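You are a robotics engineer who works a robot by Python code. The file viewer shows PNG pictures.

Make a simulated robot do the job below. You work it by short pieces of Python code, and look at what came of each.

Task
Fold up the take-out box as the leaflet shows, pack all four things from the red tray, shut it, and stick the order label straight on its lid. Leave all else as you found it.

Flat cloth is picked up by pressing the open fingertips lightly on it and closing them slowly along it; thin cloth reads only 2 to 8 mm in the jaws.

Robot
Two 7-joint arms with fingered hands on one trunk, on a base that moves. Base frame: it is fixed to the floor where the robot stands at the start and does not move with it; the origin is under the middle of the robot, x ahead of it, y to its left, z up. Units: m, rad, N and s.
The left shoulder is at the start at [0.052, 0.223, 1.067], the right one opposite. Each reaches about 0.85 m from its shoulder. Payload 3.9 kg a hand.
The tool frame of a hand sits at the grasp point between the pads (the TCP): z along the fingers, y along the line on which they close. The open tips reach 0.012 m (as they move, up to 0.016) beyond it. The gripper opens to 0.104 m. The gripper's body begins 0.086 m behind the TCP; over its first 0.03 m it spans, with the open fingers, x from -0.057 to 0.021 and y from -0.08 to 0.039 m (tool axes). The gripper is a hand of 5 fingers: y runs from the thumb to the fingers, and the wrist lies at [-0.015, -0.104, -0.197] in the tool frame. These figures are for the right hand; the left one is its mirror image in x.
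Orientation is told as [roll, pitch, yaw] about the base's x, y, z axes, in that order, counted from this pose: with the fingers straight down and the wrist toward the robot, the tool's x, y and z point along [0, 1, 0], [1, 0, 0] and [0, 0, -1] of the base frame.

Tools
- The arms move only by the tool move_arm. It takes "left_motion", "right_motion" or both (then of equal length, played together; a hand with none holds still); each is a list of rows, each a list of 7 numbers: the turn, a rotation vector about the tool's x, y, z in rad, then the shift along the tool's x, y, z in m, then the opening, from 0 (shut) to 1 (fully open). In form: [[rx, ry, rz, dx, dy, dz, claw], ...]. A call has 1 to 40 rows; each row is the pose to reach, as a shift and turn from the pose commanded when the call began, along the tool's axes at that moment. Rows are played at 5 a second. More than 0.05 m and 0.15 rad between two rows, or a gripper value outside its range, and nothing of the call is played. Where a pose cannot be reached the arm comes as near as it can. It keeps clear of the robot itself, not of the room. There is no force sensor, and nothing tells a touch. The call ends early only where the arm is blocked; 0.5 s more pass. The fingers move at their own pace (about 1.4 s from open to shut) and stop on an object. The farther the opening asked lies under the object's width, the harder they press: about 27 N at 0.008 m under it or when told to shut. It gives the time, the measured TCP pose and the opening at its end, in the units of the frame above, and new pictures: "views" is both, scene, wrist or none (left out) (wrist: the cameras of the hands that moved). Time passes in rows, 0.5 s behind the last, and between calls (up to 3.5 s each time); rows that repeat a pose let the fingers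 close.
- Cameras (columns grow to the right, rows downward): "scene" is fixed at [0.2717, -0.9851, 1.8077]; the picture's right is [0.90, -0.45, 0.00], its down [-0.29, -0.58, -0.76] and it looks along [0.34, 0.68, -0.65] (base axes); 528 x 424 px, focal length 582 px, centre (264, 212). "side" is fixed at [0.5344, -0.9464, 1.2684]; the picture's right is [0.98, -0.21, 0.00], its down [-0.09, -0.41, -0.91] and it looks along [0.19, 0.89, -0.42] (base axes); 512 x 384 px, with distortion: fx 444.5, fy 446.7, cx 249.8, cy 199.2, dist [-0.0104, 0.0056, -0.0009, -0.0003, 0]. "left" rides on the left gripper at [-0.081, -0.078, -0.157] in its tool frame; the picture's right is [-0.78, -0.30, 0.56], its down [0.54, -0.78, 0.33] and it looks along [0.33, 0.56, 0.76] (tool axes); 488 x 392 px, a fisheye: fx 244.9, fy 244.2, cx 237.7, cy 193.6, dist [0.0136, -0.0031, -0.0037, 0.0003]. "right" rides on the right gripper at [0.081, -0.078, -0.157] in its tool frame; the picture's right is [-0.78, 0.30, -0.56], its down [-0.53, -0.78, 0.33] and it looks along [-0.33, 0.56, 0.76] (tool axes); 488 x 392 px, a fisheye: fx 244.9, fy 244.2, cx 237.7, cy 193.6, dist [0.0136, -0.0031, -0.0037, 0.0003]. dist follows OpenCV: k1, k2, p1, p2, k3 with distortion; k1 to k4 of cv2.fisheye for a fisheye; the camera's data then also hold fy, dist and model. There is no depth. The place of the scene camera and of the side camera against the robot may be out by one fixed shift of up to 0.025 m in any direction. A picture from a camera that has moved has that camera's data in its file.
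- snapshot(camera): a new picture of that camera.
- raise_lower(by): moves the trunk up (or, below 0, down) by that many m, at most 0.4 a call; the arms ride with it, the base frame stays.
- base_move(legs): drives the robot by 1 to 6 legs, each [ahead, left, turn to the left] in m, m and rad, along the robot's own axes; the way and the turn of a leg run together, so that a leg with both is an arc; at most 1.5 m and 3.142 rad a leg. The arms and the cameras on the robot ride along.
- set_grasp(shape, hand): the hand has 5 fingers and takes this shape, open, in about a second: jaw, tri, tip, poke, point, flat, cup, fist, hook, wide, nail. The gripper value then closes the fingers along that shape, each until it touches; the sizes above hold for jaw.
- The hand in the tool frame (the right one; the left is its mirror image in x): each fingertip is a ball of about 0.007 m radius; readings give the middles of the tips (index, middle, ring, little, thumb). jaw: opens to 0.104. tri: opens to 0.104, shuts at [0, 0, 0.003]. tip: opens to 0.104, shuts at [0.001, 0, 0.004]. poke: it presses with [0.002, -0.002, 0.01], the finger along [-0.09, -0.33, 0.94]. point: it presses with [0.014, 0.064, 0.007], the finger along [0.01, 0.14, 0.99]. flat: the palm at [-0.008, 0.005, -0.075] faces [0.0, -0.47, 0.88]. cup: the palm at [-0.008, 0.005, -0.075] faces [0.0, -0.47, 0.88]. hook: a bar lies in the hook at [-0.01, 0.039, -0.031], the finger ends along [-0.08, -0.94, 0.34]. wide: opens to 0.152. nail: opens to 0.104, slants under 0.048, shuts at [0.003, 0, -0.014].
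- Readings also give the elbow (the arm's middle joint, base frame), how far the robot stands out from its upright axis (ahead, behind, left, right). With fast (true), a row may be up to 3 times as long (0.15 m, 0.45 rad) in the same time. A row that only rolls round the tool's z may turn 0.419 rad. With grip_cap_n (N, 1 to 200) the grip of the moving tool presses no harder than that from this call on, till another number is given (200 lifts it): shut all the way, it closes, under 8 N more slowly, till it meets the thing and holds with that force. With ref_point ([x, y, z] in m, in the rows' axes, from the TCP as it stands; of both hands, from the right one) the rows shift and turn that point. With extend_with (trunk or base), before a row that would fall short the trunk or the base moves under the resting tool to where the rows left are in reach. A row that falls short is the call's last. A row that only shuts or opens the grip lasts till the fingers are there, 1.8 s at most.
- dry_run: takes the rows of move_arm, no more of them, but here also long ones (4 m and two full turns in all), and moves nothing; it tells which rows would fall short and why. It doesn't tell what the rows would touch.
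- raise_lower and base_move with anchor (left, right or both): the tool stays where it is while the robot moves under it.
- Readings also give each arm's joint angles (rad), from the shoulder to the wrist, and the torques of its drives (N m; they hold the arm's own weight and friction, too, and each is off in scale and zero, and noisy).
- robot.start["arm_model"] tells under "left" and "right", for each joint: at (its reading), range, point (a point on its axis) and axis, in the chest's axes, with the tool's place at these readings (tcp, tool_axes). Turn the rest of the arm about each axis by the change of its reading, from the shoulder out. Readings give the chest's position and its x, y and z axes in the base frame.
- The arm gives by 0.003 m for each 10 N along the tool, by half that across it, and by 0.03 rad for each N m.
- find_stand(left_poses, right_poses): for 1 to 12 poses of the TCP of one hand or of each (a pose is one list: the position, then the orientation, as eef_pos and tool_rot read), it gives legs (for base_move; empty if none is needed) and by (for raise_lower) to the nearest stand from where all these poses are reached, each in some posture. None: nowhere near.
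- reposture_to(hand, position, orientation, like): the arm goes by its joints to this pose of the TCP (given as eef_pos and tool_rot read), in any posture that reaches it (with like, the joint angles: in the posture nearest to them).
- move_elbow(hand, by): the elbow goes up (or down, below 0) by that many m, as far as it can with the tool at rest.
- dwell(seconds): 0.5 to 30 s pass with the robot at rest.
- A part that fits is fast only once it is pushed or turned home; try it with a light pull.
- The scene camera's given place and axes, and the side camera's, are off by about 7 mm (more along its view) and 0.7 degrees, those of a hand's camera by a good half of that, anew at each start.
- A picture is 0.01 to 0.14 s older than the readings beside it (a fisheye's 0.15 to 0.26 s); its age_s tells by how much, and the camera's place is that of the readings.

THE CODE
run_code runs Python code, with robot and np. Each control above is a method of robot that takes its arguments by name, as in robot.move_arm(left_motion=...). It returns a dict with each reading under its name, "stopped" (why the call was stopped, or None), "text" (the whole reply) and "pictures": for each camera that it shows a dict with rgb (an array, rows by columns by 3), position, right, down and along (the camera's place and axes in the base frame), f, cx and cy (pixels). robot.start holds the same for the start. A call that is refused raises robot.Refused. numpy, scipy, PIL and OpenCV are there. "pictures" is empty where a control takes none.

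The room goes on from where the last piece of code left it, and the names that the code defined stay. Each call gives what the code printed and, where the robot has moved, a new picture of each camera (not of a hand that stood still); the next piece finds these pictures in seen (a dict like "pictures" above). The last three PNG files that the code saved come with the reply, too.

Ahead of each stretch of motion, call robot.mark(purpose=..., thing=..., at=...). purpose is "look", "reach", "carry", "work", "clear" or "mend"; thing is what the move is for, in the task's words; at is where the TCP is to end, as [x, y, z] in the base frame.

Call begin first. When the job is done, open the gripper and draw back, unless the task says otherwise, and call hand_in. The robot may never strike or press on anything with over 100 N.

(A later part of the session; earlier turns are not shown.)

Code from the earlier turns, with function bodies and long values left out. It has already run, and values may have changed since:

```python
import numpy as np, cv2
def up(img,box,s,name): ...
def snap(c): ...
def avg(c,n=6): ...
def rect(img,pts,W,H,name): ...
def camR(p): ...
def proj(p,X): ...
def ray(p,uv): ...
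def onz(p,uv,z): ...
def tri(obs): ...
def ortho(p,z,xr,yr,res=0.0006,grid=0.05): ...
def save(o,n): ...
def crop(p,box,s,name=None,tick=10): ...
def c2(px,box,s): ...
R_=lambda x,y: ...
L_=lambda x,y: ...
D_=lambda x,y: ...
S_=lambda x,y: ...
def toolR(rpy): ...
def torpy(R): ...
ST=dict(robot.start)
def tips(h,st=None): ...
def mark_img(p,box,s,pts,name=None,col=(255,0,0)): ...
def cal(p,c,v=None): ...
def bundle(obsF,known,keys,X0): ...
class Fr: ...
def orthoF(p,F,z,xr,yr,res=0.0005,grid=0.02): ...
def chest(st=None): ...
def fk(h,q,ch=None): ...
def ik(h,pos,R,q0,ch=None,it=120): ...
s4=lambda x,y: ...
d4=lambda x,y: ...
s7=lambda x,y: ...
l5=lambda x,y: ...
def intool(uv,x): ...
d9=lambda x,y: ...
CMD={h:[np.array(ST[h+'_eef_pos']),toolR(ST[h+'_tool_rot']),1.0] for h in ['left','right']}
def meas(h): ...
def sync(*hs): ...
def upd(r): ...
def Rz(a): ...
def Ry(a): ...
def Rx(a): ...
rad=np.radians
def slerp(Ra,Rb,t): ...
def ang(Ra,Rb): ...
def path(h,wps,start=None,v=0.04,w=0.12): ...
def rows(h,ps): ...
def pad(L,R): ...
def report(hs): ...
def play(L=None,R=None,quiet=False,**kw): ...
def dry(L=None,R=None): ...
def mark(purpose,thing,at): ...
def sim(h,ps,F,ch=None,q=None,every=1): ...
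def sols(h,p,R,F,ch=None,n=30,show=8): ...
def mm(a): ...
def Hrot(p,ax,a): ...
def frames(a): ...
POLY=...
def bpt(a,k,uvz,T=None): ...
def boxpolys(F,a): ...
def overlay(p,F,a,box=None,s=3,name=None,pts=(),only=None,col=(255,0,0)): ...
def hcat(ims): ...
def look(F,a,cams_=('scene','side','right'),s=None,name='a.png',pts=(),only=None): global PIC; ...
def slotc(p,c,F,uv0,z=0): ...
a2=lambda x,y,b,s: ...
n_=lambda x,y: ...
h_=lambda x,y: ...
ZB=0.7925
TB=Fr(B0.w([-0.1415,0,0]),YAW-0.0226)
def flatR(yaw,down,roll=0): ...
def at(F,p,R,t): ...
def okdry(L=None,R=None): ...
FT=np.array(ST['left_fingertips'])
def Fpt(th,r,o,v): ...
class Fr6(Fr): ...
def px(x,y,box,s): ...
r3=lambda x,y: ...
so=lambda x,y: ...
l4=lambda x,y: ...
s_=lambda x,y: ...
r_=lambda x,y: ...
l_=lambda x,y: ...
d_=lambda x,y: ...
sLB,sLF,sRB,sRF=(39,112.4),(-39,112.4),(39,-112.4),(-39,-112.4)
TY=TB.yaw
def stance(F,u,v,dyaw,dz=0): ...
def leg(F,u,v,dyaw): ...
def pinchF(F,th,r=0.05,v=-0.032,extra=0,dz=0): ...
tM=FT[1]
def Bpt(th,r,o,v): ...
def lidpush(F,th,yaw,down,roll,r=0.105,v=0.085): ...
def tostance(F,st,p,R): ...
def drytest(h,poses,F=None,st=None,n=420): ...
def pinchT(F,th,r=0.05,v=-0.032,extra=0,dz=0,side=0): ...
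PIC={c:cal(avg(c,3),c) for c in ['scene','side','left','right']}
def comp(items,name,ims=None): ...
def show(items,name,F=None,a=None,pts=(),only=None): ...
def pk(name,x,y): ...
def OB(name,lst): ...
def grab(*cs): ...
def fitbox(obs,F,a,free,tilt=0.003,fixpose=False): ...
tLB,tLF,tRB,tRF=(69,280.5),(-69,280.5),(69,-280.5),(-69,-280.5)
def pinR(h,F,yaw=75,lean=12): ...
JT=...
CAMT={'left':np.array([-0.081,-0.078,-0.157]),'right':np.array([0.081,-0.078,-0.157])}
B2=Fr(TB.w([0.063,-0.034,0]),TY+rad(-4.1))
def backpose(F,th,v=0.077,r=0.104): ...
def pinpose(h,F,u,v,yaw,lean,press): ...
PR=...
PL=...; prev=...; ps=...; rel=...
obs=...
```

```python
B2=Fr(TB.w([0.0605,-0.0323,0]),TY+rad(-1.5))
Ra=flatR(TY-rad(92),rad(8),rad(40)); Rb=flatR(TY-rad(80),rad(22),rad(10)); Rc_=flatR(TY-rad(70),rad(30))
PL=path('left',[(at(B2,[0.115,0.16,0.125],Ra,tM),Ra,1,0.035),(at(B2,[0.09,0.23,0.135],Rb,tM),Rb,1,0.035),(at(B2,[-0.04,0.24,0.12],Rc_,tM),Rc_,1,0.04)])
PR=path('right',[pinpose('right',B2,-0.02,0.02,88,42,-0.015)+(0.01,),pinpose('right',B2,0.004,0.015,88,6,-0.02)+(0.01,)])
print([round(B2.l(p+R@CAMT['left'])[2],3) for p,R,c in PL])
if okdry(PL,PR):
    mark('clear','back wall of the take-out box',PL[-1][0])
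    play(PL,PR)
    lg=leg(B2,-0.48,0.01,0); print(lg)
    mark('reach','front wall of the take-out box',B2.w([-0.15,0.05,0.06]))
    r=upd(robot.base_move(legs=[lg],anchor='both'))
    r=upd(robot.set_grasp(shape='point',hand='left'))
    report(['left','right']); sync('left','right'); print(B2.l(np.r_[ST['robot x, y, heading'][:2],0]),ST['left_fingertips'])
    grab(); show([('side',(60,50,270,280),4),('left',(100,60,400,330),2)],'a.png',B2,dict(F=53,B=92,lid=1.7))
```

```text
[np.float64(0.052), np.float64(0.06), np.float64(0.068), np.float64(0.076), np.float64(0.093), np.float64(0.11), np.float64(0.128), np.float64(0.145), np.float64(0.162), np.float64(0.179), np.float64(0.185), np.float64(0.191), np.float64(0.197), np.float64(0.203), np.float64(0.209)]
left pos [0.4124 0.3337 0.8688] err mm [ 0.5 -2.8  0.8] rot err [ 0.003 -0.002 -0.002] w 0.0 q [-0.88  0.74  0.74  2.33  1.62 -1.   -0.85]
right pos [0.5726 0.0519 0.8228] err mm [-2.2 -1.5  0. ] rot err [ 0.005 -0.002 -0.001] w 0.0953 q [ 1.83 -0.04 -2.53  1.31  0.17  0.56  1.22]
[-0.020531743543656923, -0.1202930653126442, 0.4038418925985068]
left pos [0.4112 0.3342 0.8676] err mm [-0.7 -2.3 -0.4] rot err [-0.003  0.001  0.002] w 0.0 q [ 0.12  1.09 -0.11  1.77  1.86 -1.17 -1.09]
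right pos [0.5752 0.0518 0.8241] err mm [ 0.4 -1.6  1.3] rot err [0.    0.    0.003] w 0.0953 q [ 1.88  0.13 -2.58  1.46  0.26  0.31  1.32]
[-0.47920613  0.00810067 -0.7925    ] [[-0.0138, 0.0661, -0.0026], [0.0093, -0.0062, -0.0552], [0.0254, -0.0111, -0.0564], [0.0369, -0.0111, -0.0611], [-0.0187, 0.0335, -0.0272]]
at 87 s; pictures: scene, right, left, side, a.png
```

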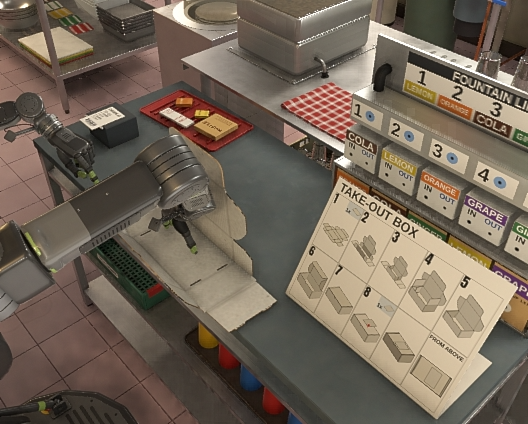

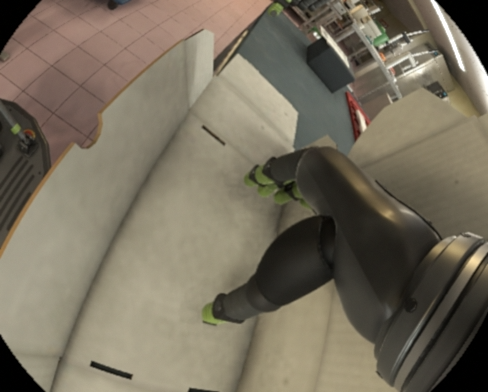

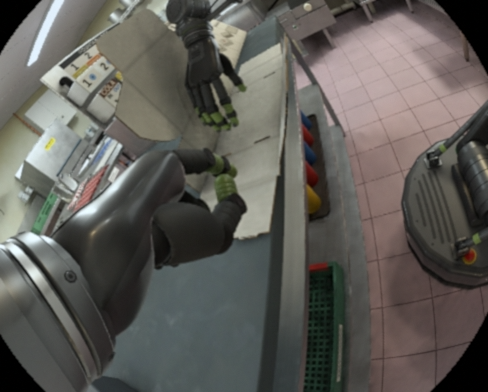

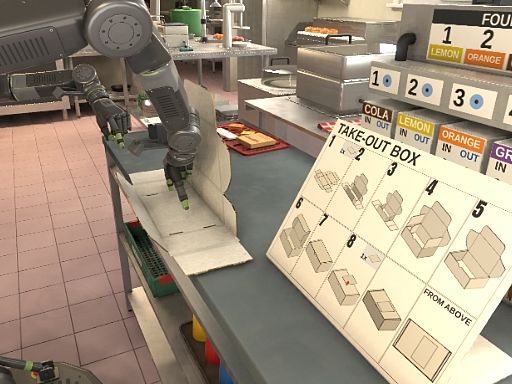

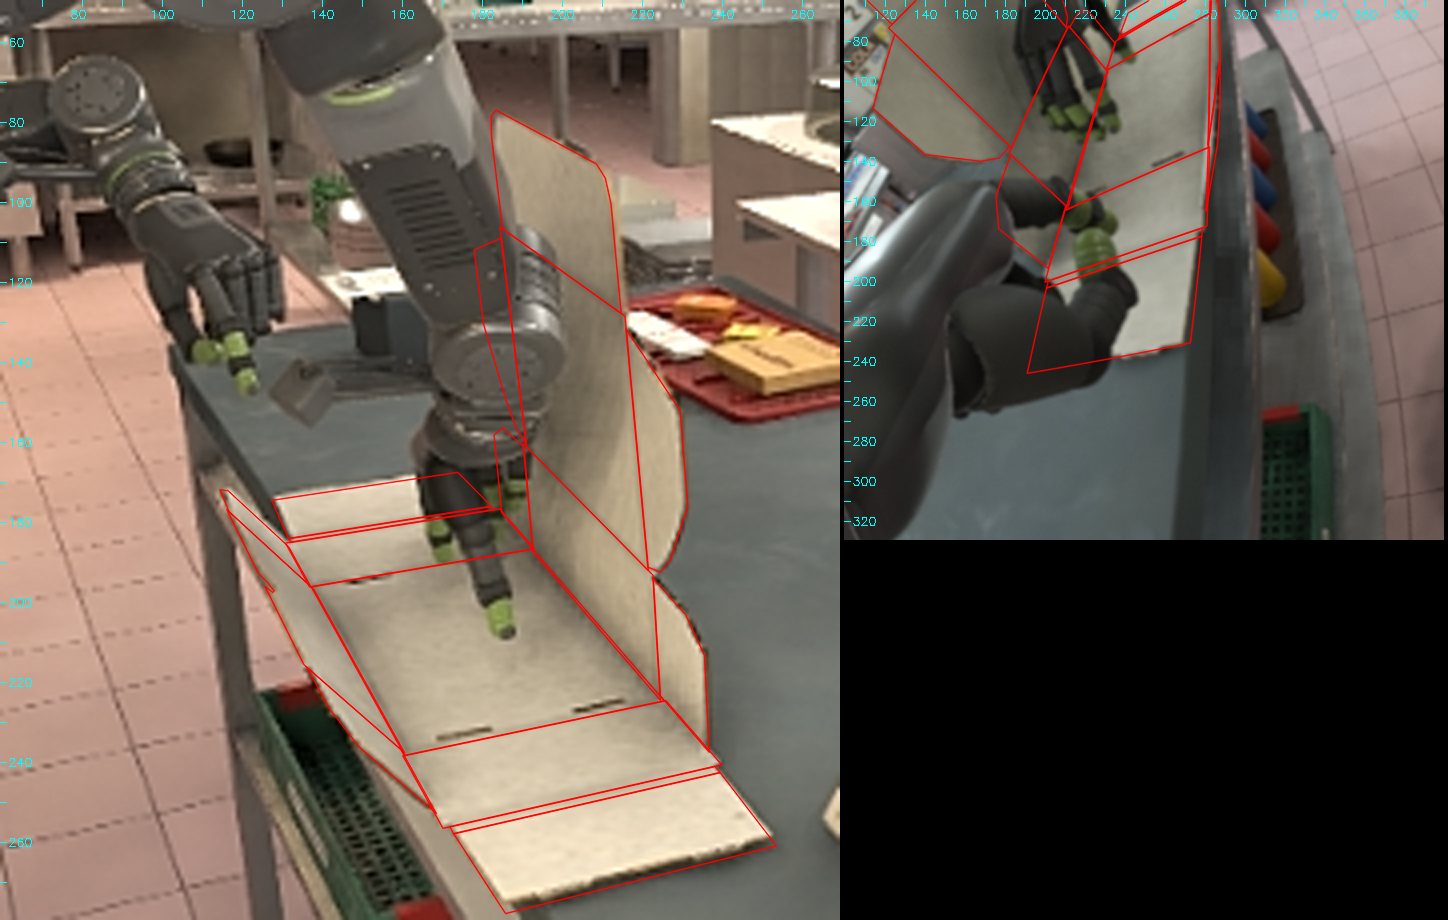

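```python
tI=np.array([-0.0138,0.0661,-0.0026])
Rw=flatR(B2.yaw-rad(30),rad(10)); Rm=flatR(B2.yaw-rad(55),rad(18))
PL=path('left',[(at(B2,[-0.135,0.17,0.10],Rm,tI),Rm,1,0.04),(at(B2,[-0.155,0.06,0.05],Rw,tI),Rw,1,0.035),(at(B2,Fpt(50,0.063,0.009,0.028),Rw,tI),Rw,1,0.02)])
PR=path('right',[pinpose('right',B2,0.004,0.015,88,6,0.0)+(0.01,),pinpose('right',B2,0.004,0.015,88,6,0.007)+(0.004,)])
PL+=path('left',[(at(B2,Fpt(th,0.063,0.008,0.028),Rw,tI),Rw,1,0.02) for th in [62,74,86,97,107,116,123,128]],start=PL[-1])
sim('left',PL,B2,every=4)
if okdry(PL,PR):
    mark('work','front wall of the take-out box',PL[-1][0])
    play(PL,PR); print(B2.l(tips('left')).round(4),Fpt(128,0.063,0.008,0.028),B2.l(tips('right')).round(4),ST['left_joint torques'],ST['right_joint torques'])
    grab(); show([('side',(90,120,270,280),4),('right',(0,0,340,392),2)],'a.png',B2,dict(F=122,B=92,lid=1.7))
```

```text
0 e0.000 [-0.04  1.09 -0.03  1.9   1.86 -1.02 -1.05] tcp [-0.105  0.301  0.073] wr [-0.158  0.45   0.231] el [-0.452  0.523  0.228]
4 e0.000 [-0.47  0.95  0.01  2.29  1.38 -0.52 -0.67] tcp [-0.165  0.2    0.057] wr [-0.272  0.35   0.184] el [-0.535  0.499  0.204]
8 e0.000 [-0.64  0.23 -0.22  2.34  0.51 -0.44 -0.5 ] tcp [-0.194  0.099  0.011] wr [-0.357  0.21   0.116] el [-0.645  0.304  0.12 ]
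12 e0.000 [-0.48  0.09 -0.26  2.26  0.42 -0.56 -0.5 ] tcp [-0.15   0.067  0.012] wr [-0.313  0.178  0.117] el [-0.604  0.258  0.087]
16 e0.000 [-0.31  0.06 -0.23  2.19  0.43 -0.66 -0.47] tcp [-0.103  0.067  0.022] wr [-0.266  0.178  0.128] el [-0.555  0.247  0.067]
19 e0.000 [-0.25  0.06 -0.23  2.12  0.45 -0.66 -0.47] tcp [-0.081  0.067  0.014] wr [-0.244  0.178  0.12 ] el [-0.534  0.247  0.061]
left pos [0.4763 0.0797 0.8097] err mm [-0.6 -3.5  2.7] rot err [-0.001 -0.006 -0.008] w 0.0 q [-0.2   0.22 -0.35  2.13  0.31 -0.59 -0.18]
right pos [0.5748 0.0551 0.8023] err mm [-0.   1.7  6.5] rot err [ 0.006 -0.006  0.003] w 0.0937 q [ 1.79  0.16 -2.51  1.41  0.05  0.29  1.46]
[[-0.0441  0.0249  0.0552]
 [-0.1118  0.0903  0.0612]
 [-0.1072  0.1069  0.0631]
 [-0.1028  0.1181  0.0653]
 [-0.0832  0.0428  0.057 ]] [-0.04201741  0.028       0.05356997] [[ 0.0032  0.0742  0.0069]
 [ 0.0218  0.0767  0.0088]
 [ 0.0368  0.0753  0.0142]
 [ 0.0501  0.0722  0.0343]
 [ 0.0053 -0.0413  0.0084]] [4.92, -1.12, 1.4, 6.95, -0.36, 0.96, -0.22] [10.16, -1.19, 1.59, -0.46, 0.02, 0.2, 0.08]
at 94 s; pictures: scene, right, left, side, a.png
```

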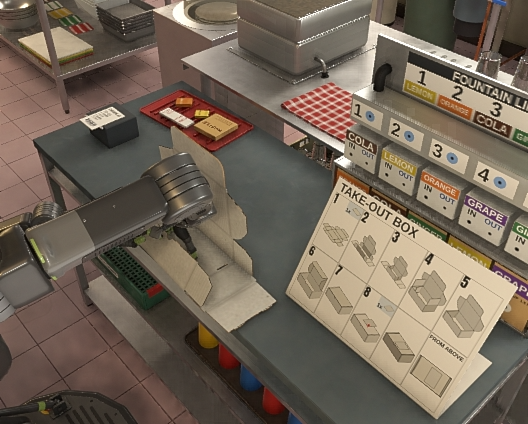

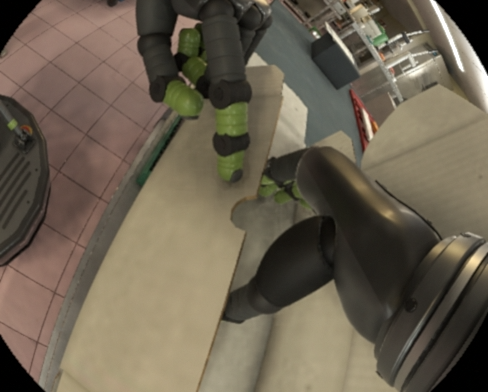

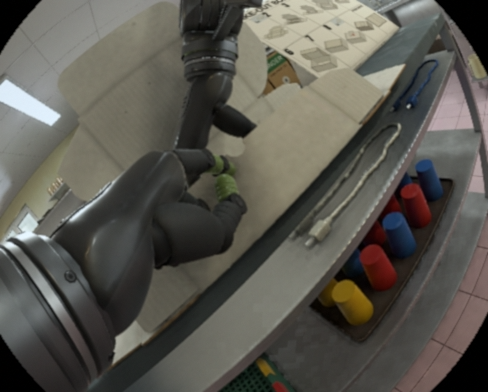

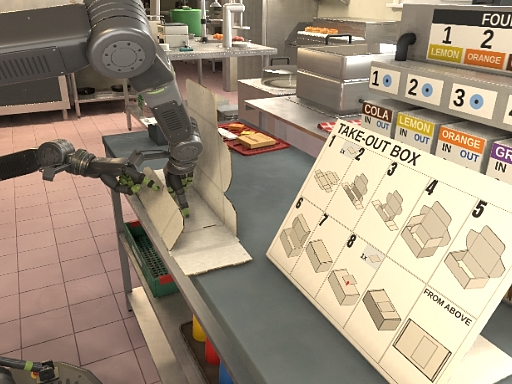

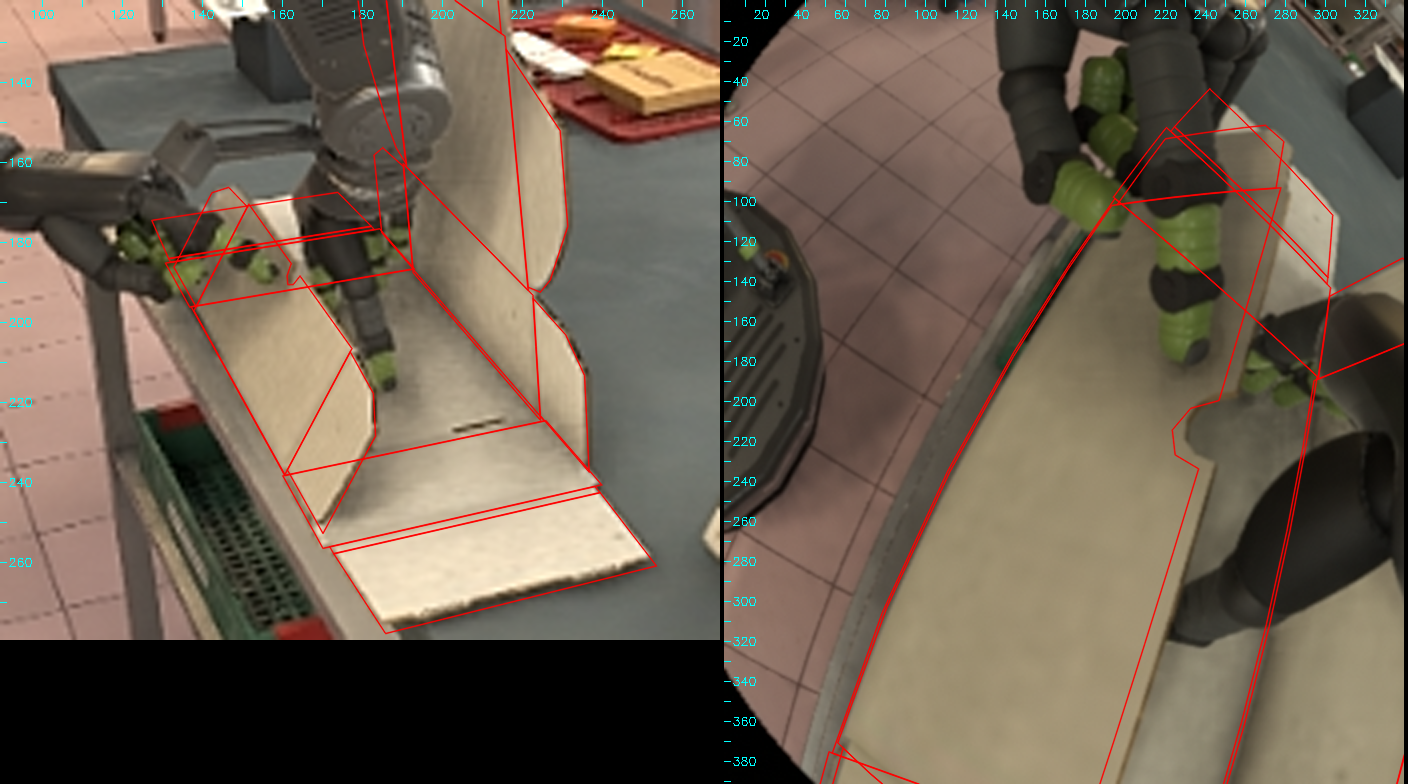

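```python
PL=path('left',[(at(B2,Fpt(th,0.063,0.008,v),Rw,tI),Rw,1,0.025) for th,v in [(112,.028),(96,.028),(80,.032),(66,.045)]])
mark('clear','front wall of the take-out box',PL[-1][0])
play(PL)
grab(); show([('side',(90,120,270,280),4),('right',(0,0,340,392),2)],'a.png',B2,dict(F=87,B=92,lid=1.7))
```

```text
left pos [0.4076 0.0852 0.8054] err mm [-1.7  0.5 -1.3] rot err [-0.003 -0.002 -0.003] w 0.0958 q [-0.43  0.3  -0.32  2.27  0.28 -0.5  -0.18]
at 98 s; pictures: scene, left, side, a.png
```

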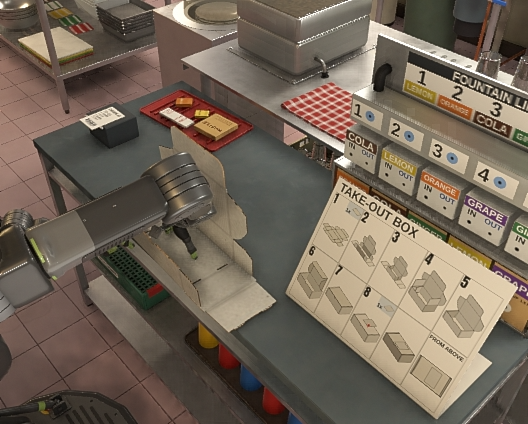

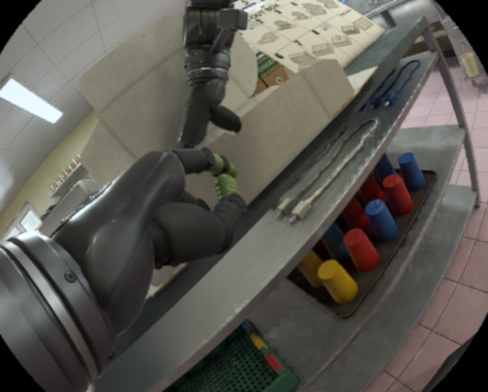

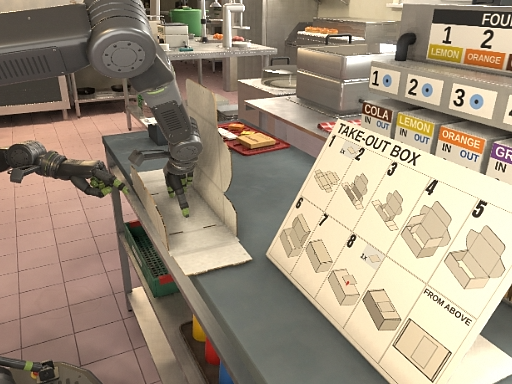

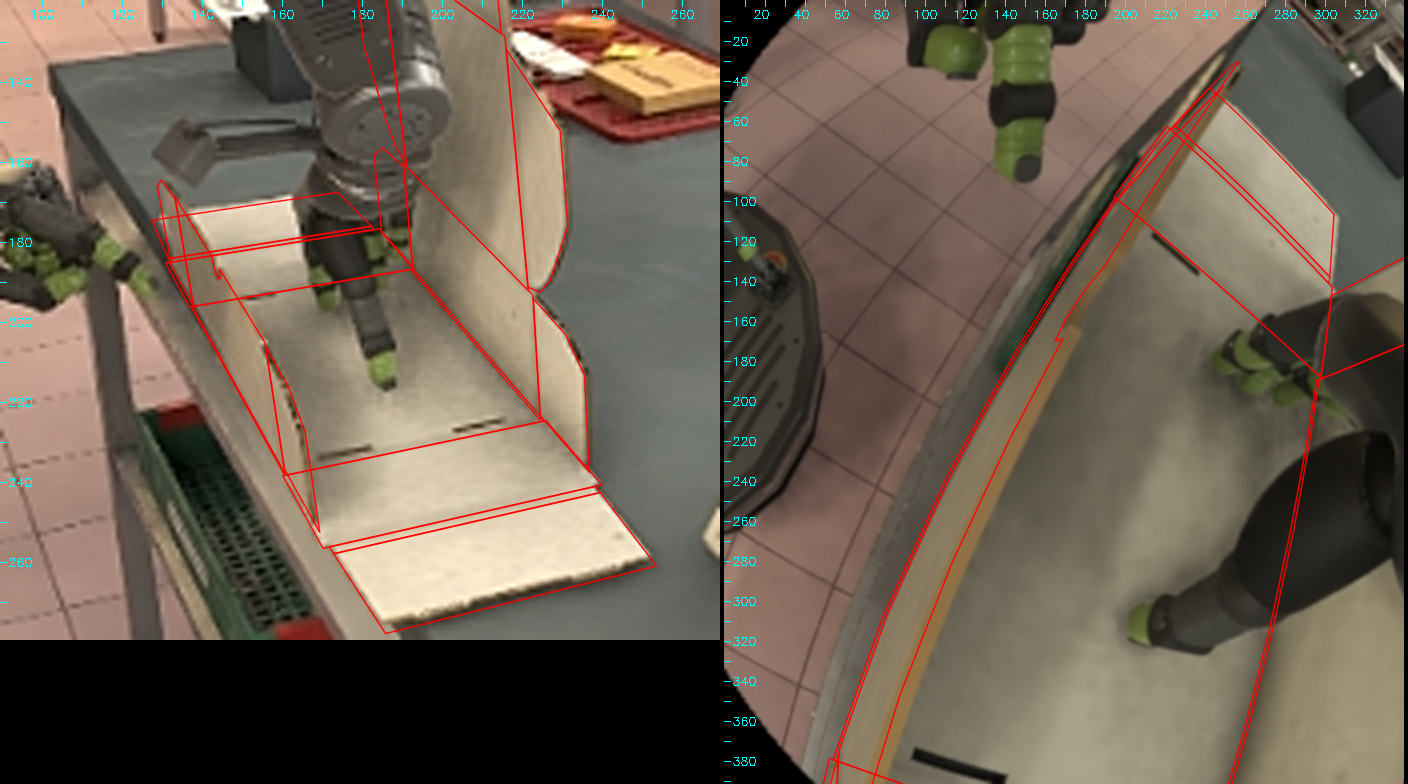

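```python
MCP=np.array([[0.011,0.028,-0.083],[-0.011,0.031,-0.080],[-0.031,0.028,-0.083],[-0.049,0.020,-0.088]])
def chain(a,b,L,bend,ratio):
    d=np.linalg.norm(b-a); e=(b-a)/d; n=bend-e*(bend@e); n/=np.linalg.norm(n)
    def pts(t):
        an=np.cumsum([0,t,t*ratio]); return np.vstack([[0,0],np.cumsum(np.c_[np.cos(an),-np.sin(an)]*np.array(L)[:,None],0)])
    ts=np.linspace(0,2.0,80); t=ts[np.argmin([abs(np.linalg.norm(pts(x)[-1])-d) for x in ts])]
    P=pts(t); r=np.arctan2(P[-1,1],P[-1,0]); P=P@np.array([[np.cos(r),-np.sin(r)],[np.sin(r),np.cos(r)]]); P*=d/P[-1,0]
    return a+np.outer(P[:,0],e)+np.outer(P[:,1],n)
def handmodel(h,ft):
    g=np.array([1,1,1.] if h=='right' else [-1,1,1.]); ft=np.array(ft)*g; S=[]
    def cap(a,b,ra,rb,nm,n=4):
        for t in np.linspace(0,1,n): S.append((np.r_[(a+(b-a)*t)*g,ra+(rb-ra)*t],nm))
    for i,nm in enumerate(['index','middle','ring','little']):
        e=ft[i]-MCP[i]; P=chain(MCP[i],ft[i],[.045,.025,.021],np.array([0,e[2],-e[1]]),0.7)
        cap(P[0],P[1],.011,.0095,nm+'P',5);cap(P[1],P[2],.009,.0085,nm+'M',3);cap(P[2],P[3],.008,.007,nm+'T',4)
        cap(np.array([MCP[i][0]*0.75-0.003,-0.042,-0.122]),MCP[i],.018,.013,'palm',7)
    b=np.array([0.004,-0.03,-0.088]); e=ft[4]-b; P=chain(b,ft[4],[.038,.034,.026],np.array([0,-e[2],e[1]]),1.0)
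    cap(P[0],P[1],.019,.015,'thumbP');cap(P[1],P[2],.013,.011,'thumbM');cap(P[2],P[3],.010,.0078,'thumbT')
    cap(np.array([-0.015,-0.05,-0.125]),np.array([-0.015,-0.104,-0.197]),.03,.04,'wrist',5)
    cap(np.array([0.01,-0.078,-0.162]),np.array([0.081,-0.078,-0.162]),.008,.008,'bracket',6);cap(np.array([0.083,-0.081,-0.162]),np.array([0.085,-0.085,-0.167]),.018,.018,'cam',2)
    return np.array([s[0] for s in S]),[s[1] for s in S]
def polydist(P,poly):
    poly=mm(poly); a=poly; b=np.roll(poly,-1,0); q=P[:,None,:2]
    t=np.clip(((q-a)*(b-a)).sum(2)/((b-a)**2).sum(1),0,1); d=np.linalg.norm(q-(a+t[...,None]*(b-a)),axis=2).min(1)
    c=(((a[:,1]>q[...,1])!=(b[:,1]>q[...,1]))&(q[...,0]<(b[:,0]-a[:,0])*(q[...,1]-a[:,1])/(b[:,1]-a[:,1]+1e-12)+a[:,0])).sum(1)%2==1
    return np.hypot(np.where(c,0,d),P[:,2]+0.001)-0.0012
def spheres(HM,p,R): return p+HM[0][:,:3]@R.T
def clear(HM,p,R,F,a,thr=0.004,skip=(),other=None):
    X=F.l(spheres(HM,p,R)); T=frames(a); out={}
    for k,poly in POLY.items():
        d=polydist((X-T[k][:3,3])@T[k][:3,:3],poly)-HM[0][:,3]
        for i in np.where(d<thr)[0]:
            key=k+':'+HM[1][i]
            if key not in skip: out[key]=min(out.get(key,99),round(d[i]*1000))
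    Y=TB.l(spheres(HM,p,R)); d=np.hypot(np.clip(-Y[:,0],0,None),np.clip(Y[:,2]+0.0024,0,None))-HM[0][:,3]; d[Y[:,2]<-0.04]=1
    if d.min()<thr: out['table:'+HM[1][d.argmin()]]=round(d.min()*1000)
    if other is not None:
        H2,p2,R2=other; d=np.linalg.norm(spheres(HM,p,R)[:,None]-spheres(H2,p2,R2)[None],axis=2)-HM[0][:,3,None]-H2[0][None,:,3]
        if d.min()<0.015: i,j=np.unravel_index(d.argmin(),d.shape); out['hand:'+HM[1][i]+'-'+H2[1][j]]=round(d.min()*1000)
    return out
def drawhand(im,p,box,s,HM,pos,R):
    X=spheres(HM,pos,R); uv=(proj(p,X)-box[:2]+.5)*s-.5; rr=HM[0][:,3]/np.linalg.norm(X-p['position'],axis=1)*p['f']*s
    for (x,y),r in zip(uv,rr): cv2.circle(im,(int(x),int(y)),int(r),(0,255,255),1,cv2.LINE_AA)
    return im
PT=np.array([[-0.0138,0.0661,-0.0026],[0.0093,-0.0062,-0.0552],[0.0254,-0.0111,-0.0564],[0.0369,-0.0111,-0.0611],[-0.0187,0.0335,-0.0272]])
HP={'left':handmodel('left',PT),'right':handmodel('right',PT*[-1,1,1])}; HJ={'right':handmodel('right',JT),'left':handmodel('left',JT*[-1,1,1])}
box=(40,110,220,230); im=crop(PIC['side'],box,6); drawhand(im,PIC['side'],box,6,HP['left'],*meas('left')); drawhand(im,PIC['side'],box,6,HJ['right'],*meas('right')); save(im,'a.png')
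```

```text
at 98 s; pictures: a.png
```

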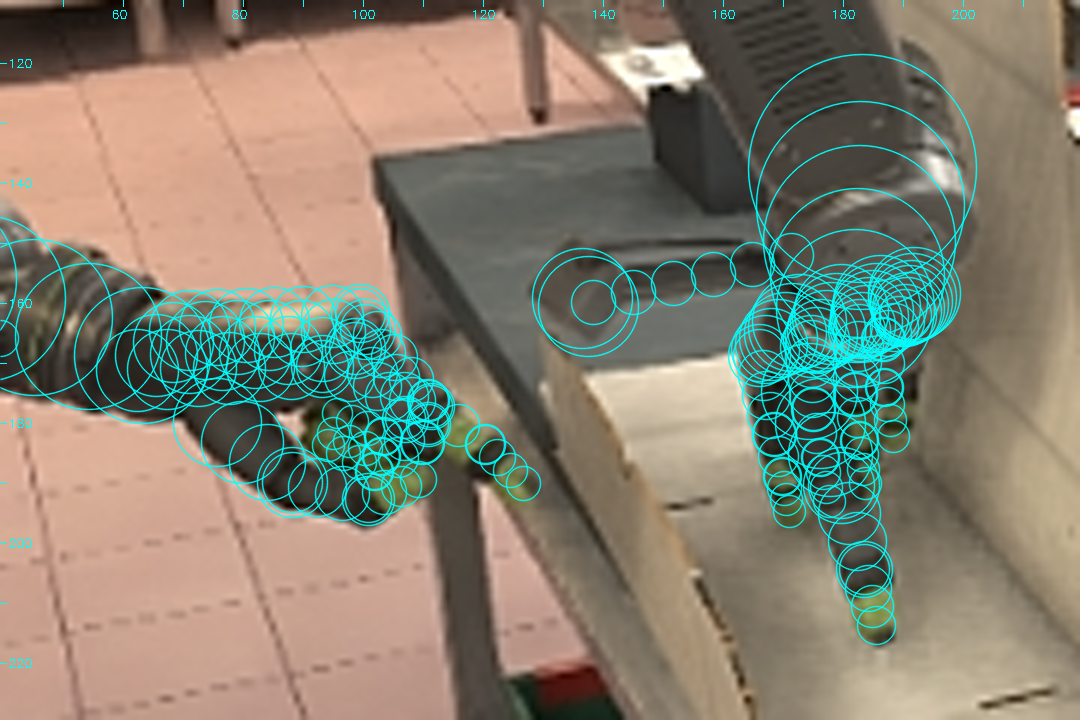

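```python
AN=dict(F=89,B=92,lid=1.7)
def sg(h): return 1 if h=='left' else -1
def ptpose(h,F,P,yaw,down,roll=0):   # given for the left hand, mirrored for the right
    g=sg(h); R=flatR(F.yaw+g*rad(yaw),rad(down),g*rad(roll)); return (at(F,np.array(P)*[1,g,1],R,tI*[g,1,1]),R,1)
def earpt(w,ph,r,z,o=0.0088):
    t=rad(ph); s=-1 if w=='F' else 1
    return np.array([s*(0.0748-r*np.sin(t)+o*np.cos(t)),0.1155+r*np.cos(t)+o*np.sin(t),z])
pinL=pinpose('right',B2,0.0,-0.03,88,6,0.007); oth=(HJ['right'],pinL[0],pinL[1])
print(clear(HJ['right'],pinL[0],pinL[1],B2,AN))
for ph,yw,dn in [(-12,-55,40),(20,-58,40),(55,-65,40),(90,-75,42),(110,-80,45),(128,-85,45)]:
    ps=ptpose('left',B2,earpt('F',ph,0.053,0.043),yw,dn); print('F',ph,clear(HP['left'],ps[0],ps[1],B2,{**AN,'eFL':max(ph,0)},0.006,other=oth))
for ph,yw,dn,rl in [(-15,-90,30,0),(15,-88,30,0),(45,-80,32,0),(70,-70,35,0),(90,-60,38,0),(110,-55,42,0),(128,-50,45,0)]:
    ps=ptpose('left',B2,earpt('B',ph,0.055,0.04),yw,dn,rl); print('B',ph,clear(HP['left'],ps[0],ps[1],B2,{**AN,'eFL':87,'eBL':max(ph,0)},0.006,other=oth)); 
    if ph<0: sim('left',[ps],B2)
```

```text
{'base:indexT': -7, 'base:middleT': -6, 'base:ringT': 0, 'base:thumbT': -8, 'table:thumbT': -5}
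F -12 {}
F 20 {'eFL:indexM': 1, 'eFL:indexT': 0}
F 55 {'eFL:indexM': 3, 'eFL:indexT': 0}
F 90 {'eFL:indexM': 3, 'eFL:indexT': 1}
F 110 {'eFL:indexM': 2, 'eFL:indexT': 1}
F 128 {'eFL:indexM': 2, 'eFL:indexT': 1}
B -15 {}
0 e0.003 [ 1.25  0.28 -0.82  0.13  1.76 -1.54 -1.9 ] tcp [0.111 0.23  0.021] wr [0.122 0.378 0.189] el [-0.158  0.308  0.281]
B 15 {'eBL:indexM': 3, 'eBL:indexT': 2}
B 45 {'eBL:indexM': 5, 'eBL:indexT': 1}
B 70 {'eBL:indexM': 5, 'eBL:indexT': 1}
B 90 {'eBL:indexM': 4, 'eBL:indexT': 1}
B 110 {'eFL:thumbT': 2, 'eBL:indexM': 2, 'eBL:indexT': 0}
B 128 {'eFL:thumbM': 2, 'eFL:thumbT': -3, 'eBL:indexM': 0, 'eBL:indexT': 0}
at 98 s; pictures: none, as the robot has not moved
```

```python
def earpath(h,F,w,peak=129,start=None):
    if w=='F': K=[(-14,-55,40,.043),(5,-56,40,.043),(25,-58,40,.043),(45,-63,40,.043),(65,-68,41,.043),(85,-74,42,.043),(103,-79,44,.043),(118,-83,45,.043),(peak,-85,45,.043)];r=0.053
    else: K=[(-16,-76,36,.04),(3,-76,36,.04),(22,-76,36,.04),(42,-74,36,.04),(62,-70,37,.042),(82,-65,40,.044),(100,-61,43,.046),(116,-59,46,.048),(peak,-58,48,.05)];r=0.055
    return [(ph,ptpose(h,F,earpt(w,ph,r,z),yw,dn)) for ph,yw,dn,z in K]
for ph,ps in earpath('left',B2,'B'): print(ph,clear(HP['left'],ps[0],ps[1],B2,{**AN,'eFL':87,'eBL':max(ph,0)},0.005,skip=('eBL:indexT',),other=oth))
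q=sim('left',[p for _,p in earpath('left',B2,'B')][:2],B2)
EF=[p for _,p in earpath('left',B2,'F')]
PL=path('left',[ptpose('left',B2,[-0.115,0.12,0.055],-45,28)+(0.03,)]+[p+(0.025,) for p in EF])
PR=path('right',[pinpose('right',B2,0.003,0.01,88,6,-0.006)+(0.012,),pinpose('right',B2,0.0,-0.03,88,6,-0.004)+(0.025,),pinL+(0.006,)])
print(len(PL),len(PR))
for p,R,c in PL[:8]: print(clear(HP['left'],p,R,B2,AN,0.006),end=' ')
```

```text
-16 {}
3 {'eBL:indexM': 1}
22 {'eBL:indexM': 2}
42 {'eBL:indexM': 4}
62 {'eBL:indexM': 4}
82 {'eBL:indexM': 3}
100 {'eBL:indexM': 2}
116 {'eBL:indexM': 0, 'flL:littleP': 3, 'flL:palm': 1}
129 {'eBL:indexM': -1, 'flL:littleP': -2, 'flL:palm': -4}
0 e0.000 [ 0.96  0.54 -0.71  0.93  1.6  -1.31 -1.29] tcp [0.096 0.232 0.028] wr [0.079 0.363 0.209] el [-0.223  0.39   0.219]
1 e0.000 [ 0.9   0.6  -0.7   1.04  1.61 -1.3  -1.24] tcp [0.078 0.237 0.028] wr [0.061 0.368 0.209] el [-0.239  0.406  0.213]
15 6
{} {} {} {} {} {} {} {'eFL:indexM': -5, 'eFL:indexT': -5}
at 98 s; pictures: none, as the robot has not moved
```

```python
def earpath(h,F,w,peak=129):
    if w=='F': K=[(-14,-55,40,.043),(5,-56,40,.043),(25,-58,40,.043),(45,-63,40,.043),(65,-68,41,.043),(85,-74,42,.043),(103,-79,44,.043),(118,-83,45,.043),(peak,-85,45,.043)];r=0.053
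    else: K=[(-16,-76,36,.04),(3,-76,36,.04),(22,-76,36,.04),(42,-74,36,.04),(62,-69,37,.042),(82,-63,40,.044),(100,-58,43,.046),(116,-55,46,.048),(peak,-53,47,.05)];r=0.055
    return [ptpose(h,F,earpt(w,ph,r,z),yw,dn)+(0.025,) for ph,yw,dn,z in K]
PL+=[PL[-1]]*2
PL+=path('left',[ptpose('left',B2,earpt('F',100,0.053,0.045),-82,44)+(0.02,),ptpose('left',B2,[-0.02,0.15,0.05],-80,42)+(0.02,),ptpose('left',B2,[0.0,0.205,0.05],-78,40)+(0.03,)],start=PL[-1])
if okdry(PL,PR):
    mark('work','front left ear of the take-out box',EF[-1][0])
    play(PL,PR)
    grab(); show([('left',(150,0,420,260),3),('right',(120,0,340,260),3)],'a.png',B2,dict(AN,eFL=87))
```

```text
left pos [0.5087 0.3039 0.8333] err mm [ 0.1  2.  -2. ] rot err [-0.004  0.001 -0.001] w 0.0 q [ 0.66  0.77 -0.49  1.44  1.54 -1.41 -1.1 ]
right pos [0.5817 0.0099 0.8024] err mm [0.4 1.2 6.6] rot err [ 0.013 -0.001  0.009] w 0.0944 q [ 1.78  0.3  -2.48  1.48 -0.1   0.31  1.49]
at 106 s; pictures: scene, right, left, side, a.png
```

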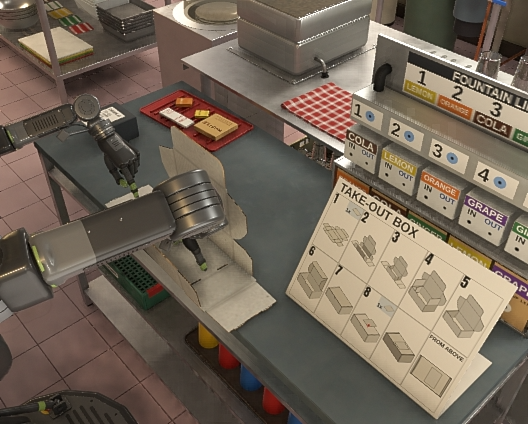

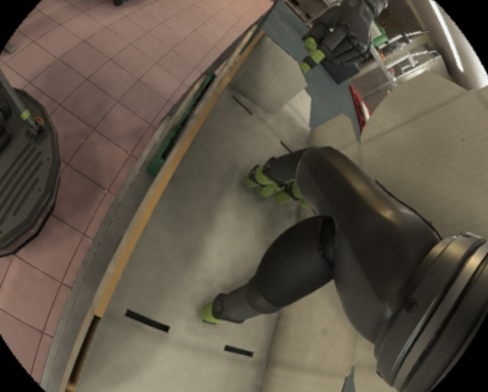

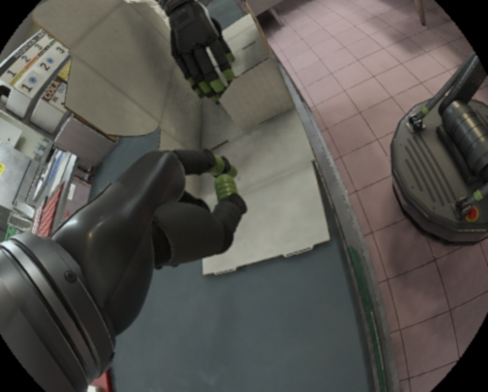

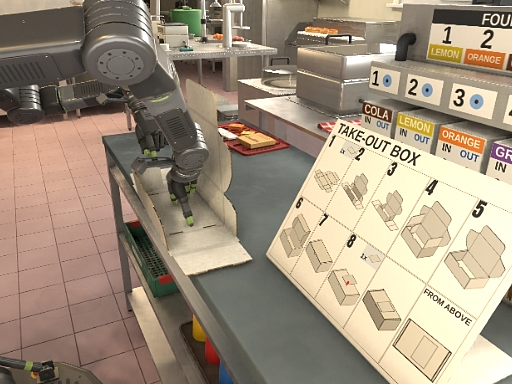

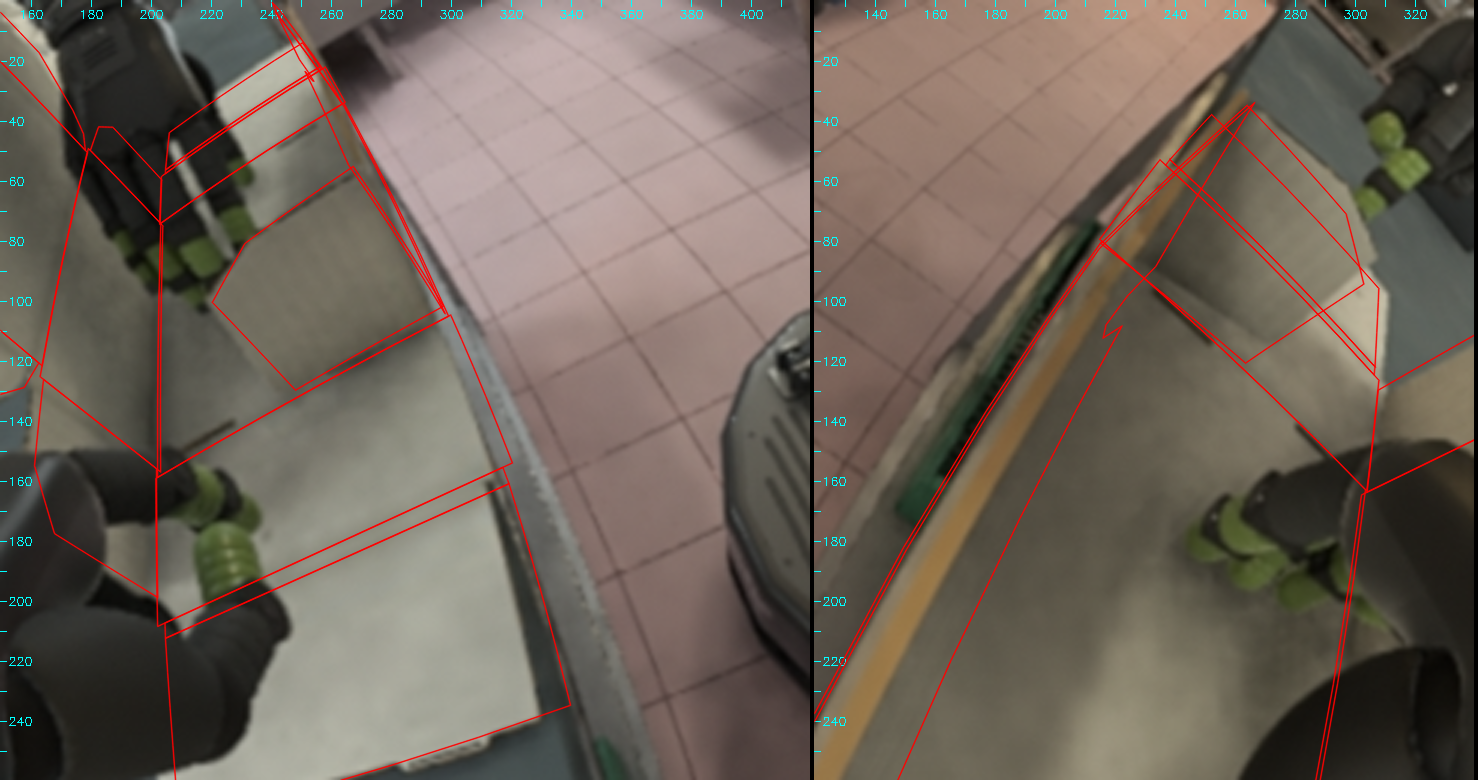

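```python
show([('left',(130,0,360,290),3),('right',(60,10,340,392),3)],'a.png'); show([('side',(100,70,270,280),5),('scene',(150,110,290,340),4)],'b.png')
```

```text
at 106 s; pictures: a.png, b.png
```

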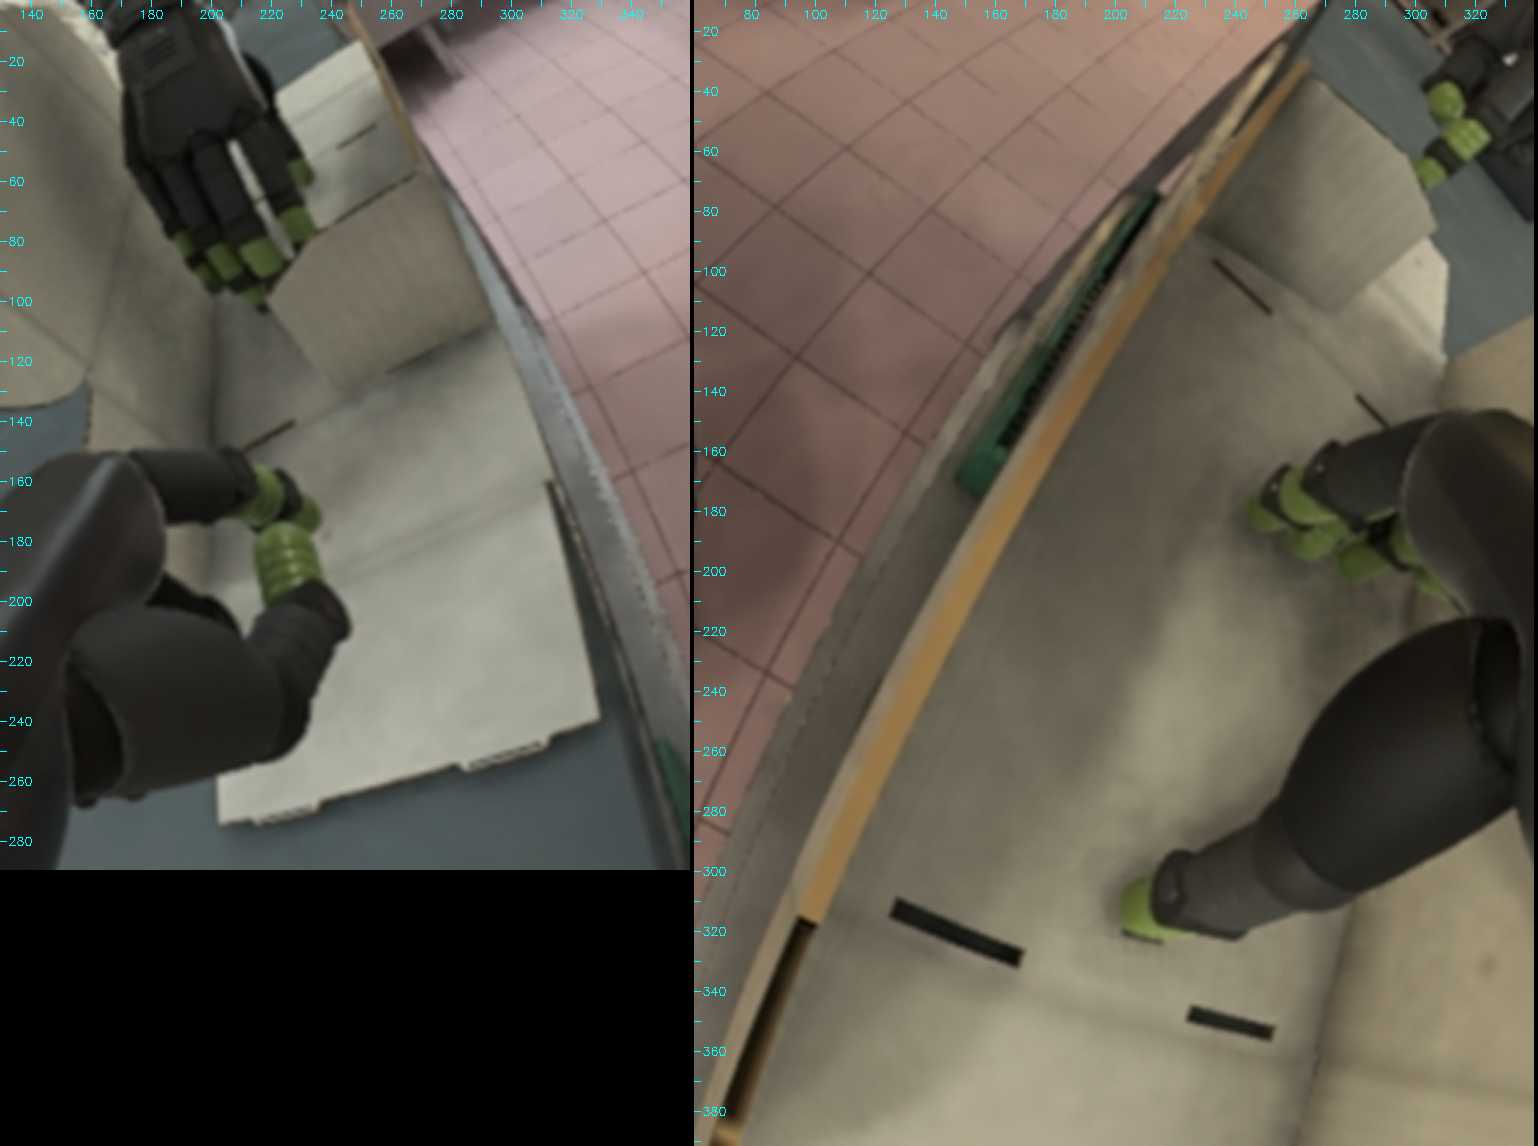

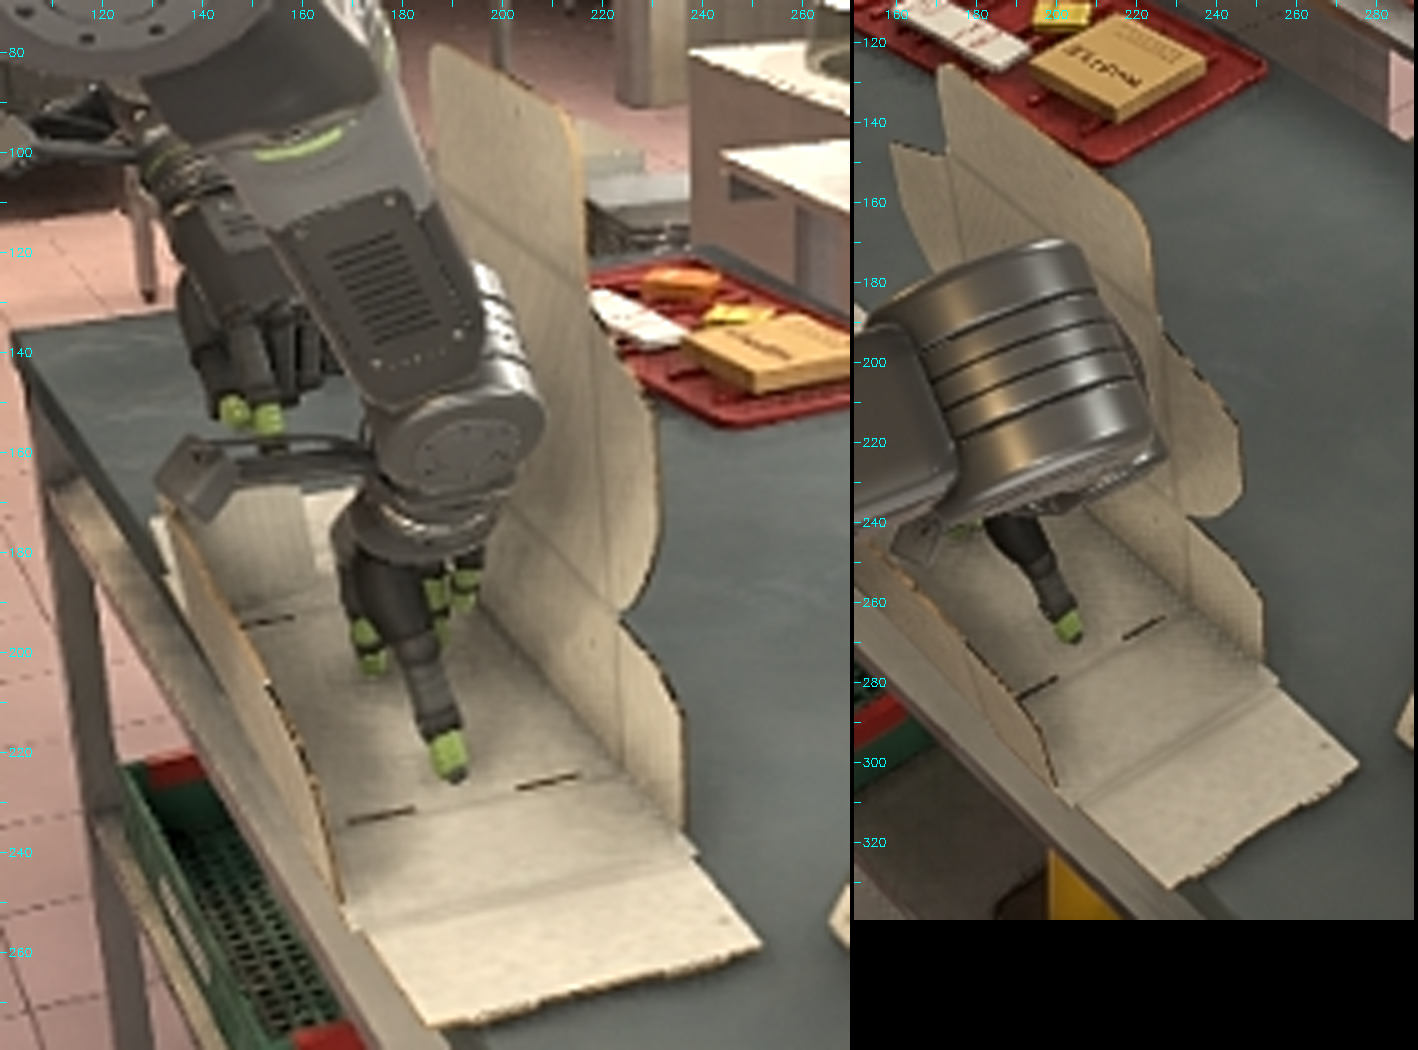

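```python
obs=OB('a.png',[('base',sRF,957,934),('base',sRB,1231,1023),('base',sLF,1243,286),('F',(-153,-115.5,-1.2),812,919),('F',(-153,115.5,-1.2),1304,64),('eFL',(-135,186),1438,229),('eFL',(-77.5,186),1331,313),('eFL',(-148,162),1415,164),
('IL',tLF,601,718),('IL',tLB,218,824),('base',sRF,357,135),('F',(-153,115.5,-1.2),421,166),('eFL',(-135,186,-2.4),266,296),('eFL',(-77.5,186,-2.4),344,396),('IR',tRF,360,39)])+OB('b.png',[('base',sRF,381,815),('base',sRB,547,782),('base',sLF,268,621),('IR',tRF,427,1022),('IR',tRB,762,943),('F',(-153,-115.5,-1.2),267,681),('lid',(153,-108.5),617,617),('lid',(298,-105),584,286),
('base',sRF,1036,688),('base',sRB,1143,628),('IR',tRB,1359,764),('IR',tRF,1171,888),('flL',(266,176.5),890,142),('lid',(153,-108.5),1185,515)])
G,AN=fitbox(obs,B2,dict(AN,eFL=87),['F','B','lid','eFL','SL','SR'],tilt=0.001)
EP=[(obs,G,AN)]
```

```text
pose in table frame [ 0.0638 -0.0284 -0.0001] yaw deg -2.2 roll,pitch [-0.1  0.6] {'F': 82.9, 'B': 90.9, 'lid': 3.6, 'eFL': 84.8, 'SL': 2.6, 'SR': 1.3}
 res [0.4 0.8 0.5 1.2 2.2 0.6 2.5 1.2 1.2 3.  1.  0.6 2.  1.5 0.2 0.4 0.9 0.3
 0.3 0.8 1.4 1.5 1.  0.5 0.5 0.7 1.5 0.6 2.7]
at 106 s; pictures: none, as the robot has not moved
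```

```python
B2=Fr(np.r_[G.o[:2],ZB],G.yaw); AN.update(SL=0,SR=0)
EB=earpath('left',B2,'B')
PL=path('left',[ptpose('left',B2,[0.06,0.212,0.045],-76,37)+(0.035,),ptpose('left',B2,[0.098,0.2,0.04],-76,36)+(0.025,)]+EB)
PL+=[PL[-1]]*2
PL+=path('left',[ptpose('left',B2,earpt('B',100,0.055,0.048),-58,44)+(0.02,),ptpose('left',B2,[0.02,0.15,0.055],-62,42)+(0.02,),ptpose('left',B2,[0.0,0.19,0.07],-70,42)+(0.03,)],start=PL[-1])
for p,R,c in PL[:6]: print(clear(HP['left'],p,R,B2,AN,0.006),end=' ')
if okdry(PL):
    mark('work','back left ear of the take-out box',EB[-1][0])
    play(PL)
    grab(); show([('left',(110,0,380,290),3),('side',(100,70,270,280),4)],'a.png',B2,dict(AN,eBL=85))
```

```text
{} {} {} {} {} {} left pos [0.5086 0.2917 0.8594] err mm [0.2 1.6 1.8] rot err [-0.    -0.001 -0.002] w 0.0961 q [ 0.66  0.8  -0.5   1.59  1.47 -1.36 -0.86]
at 115 s; pictures: scene, left, side, a.png
```

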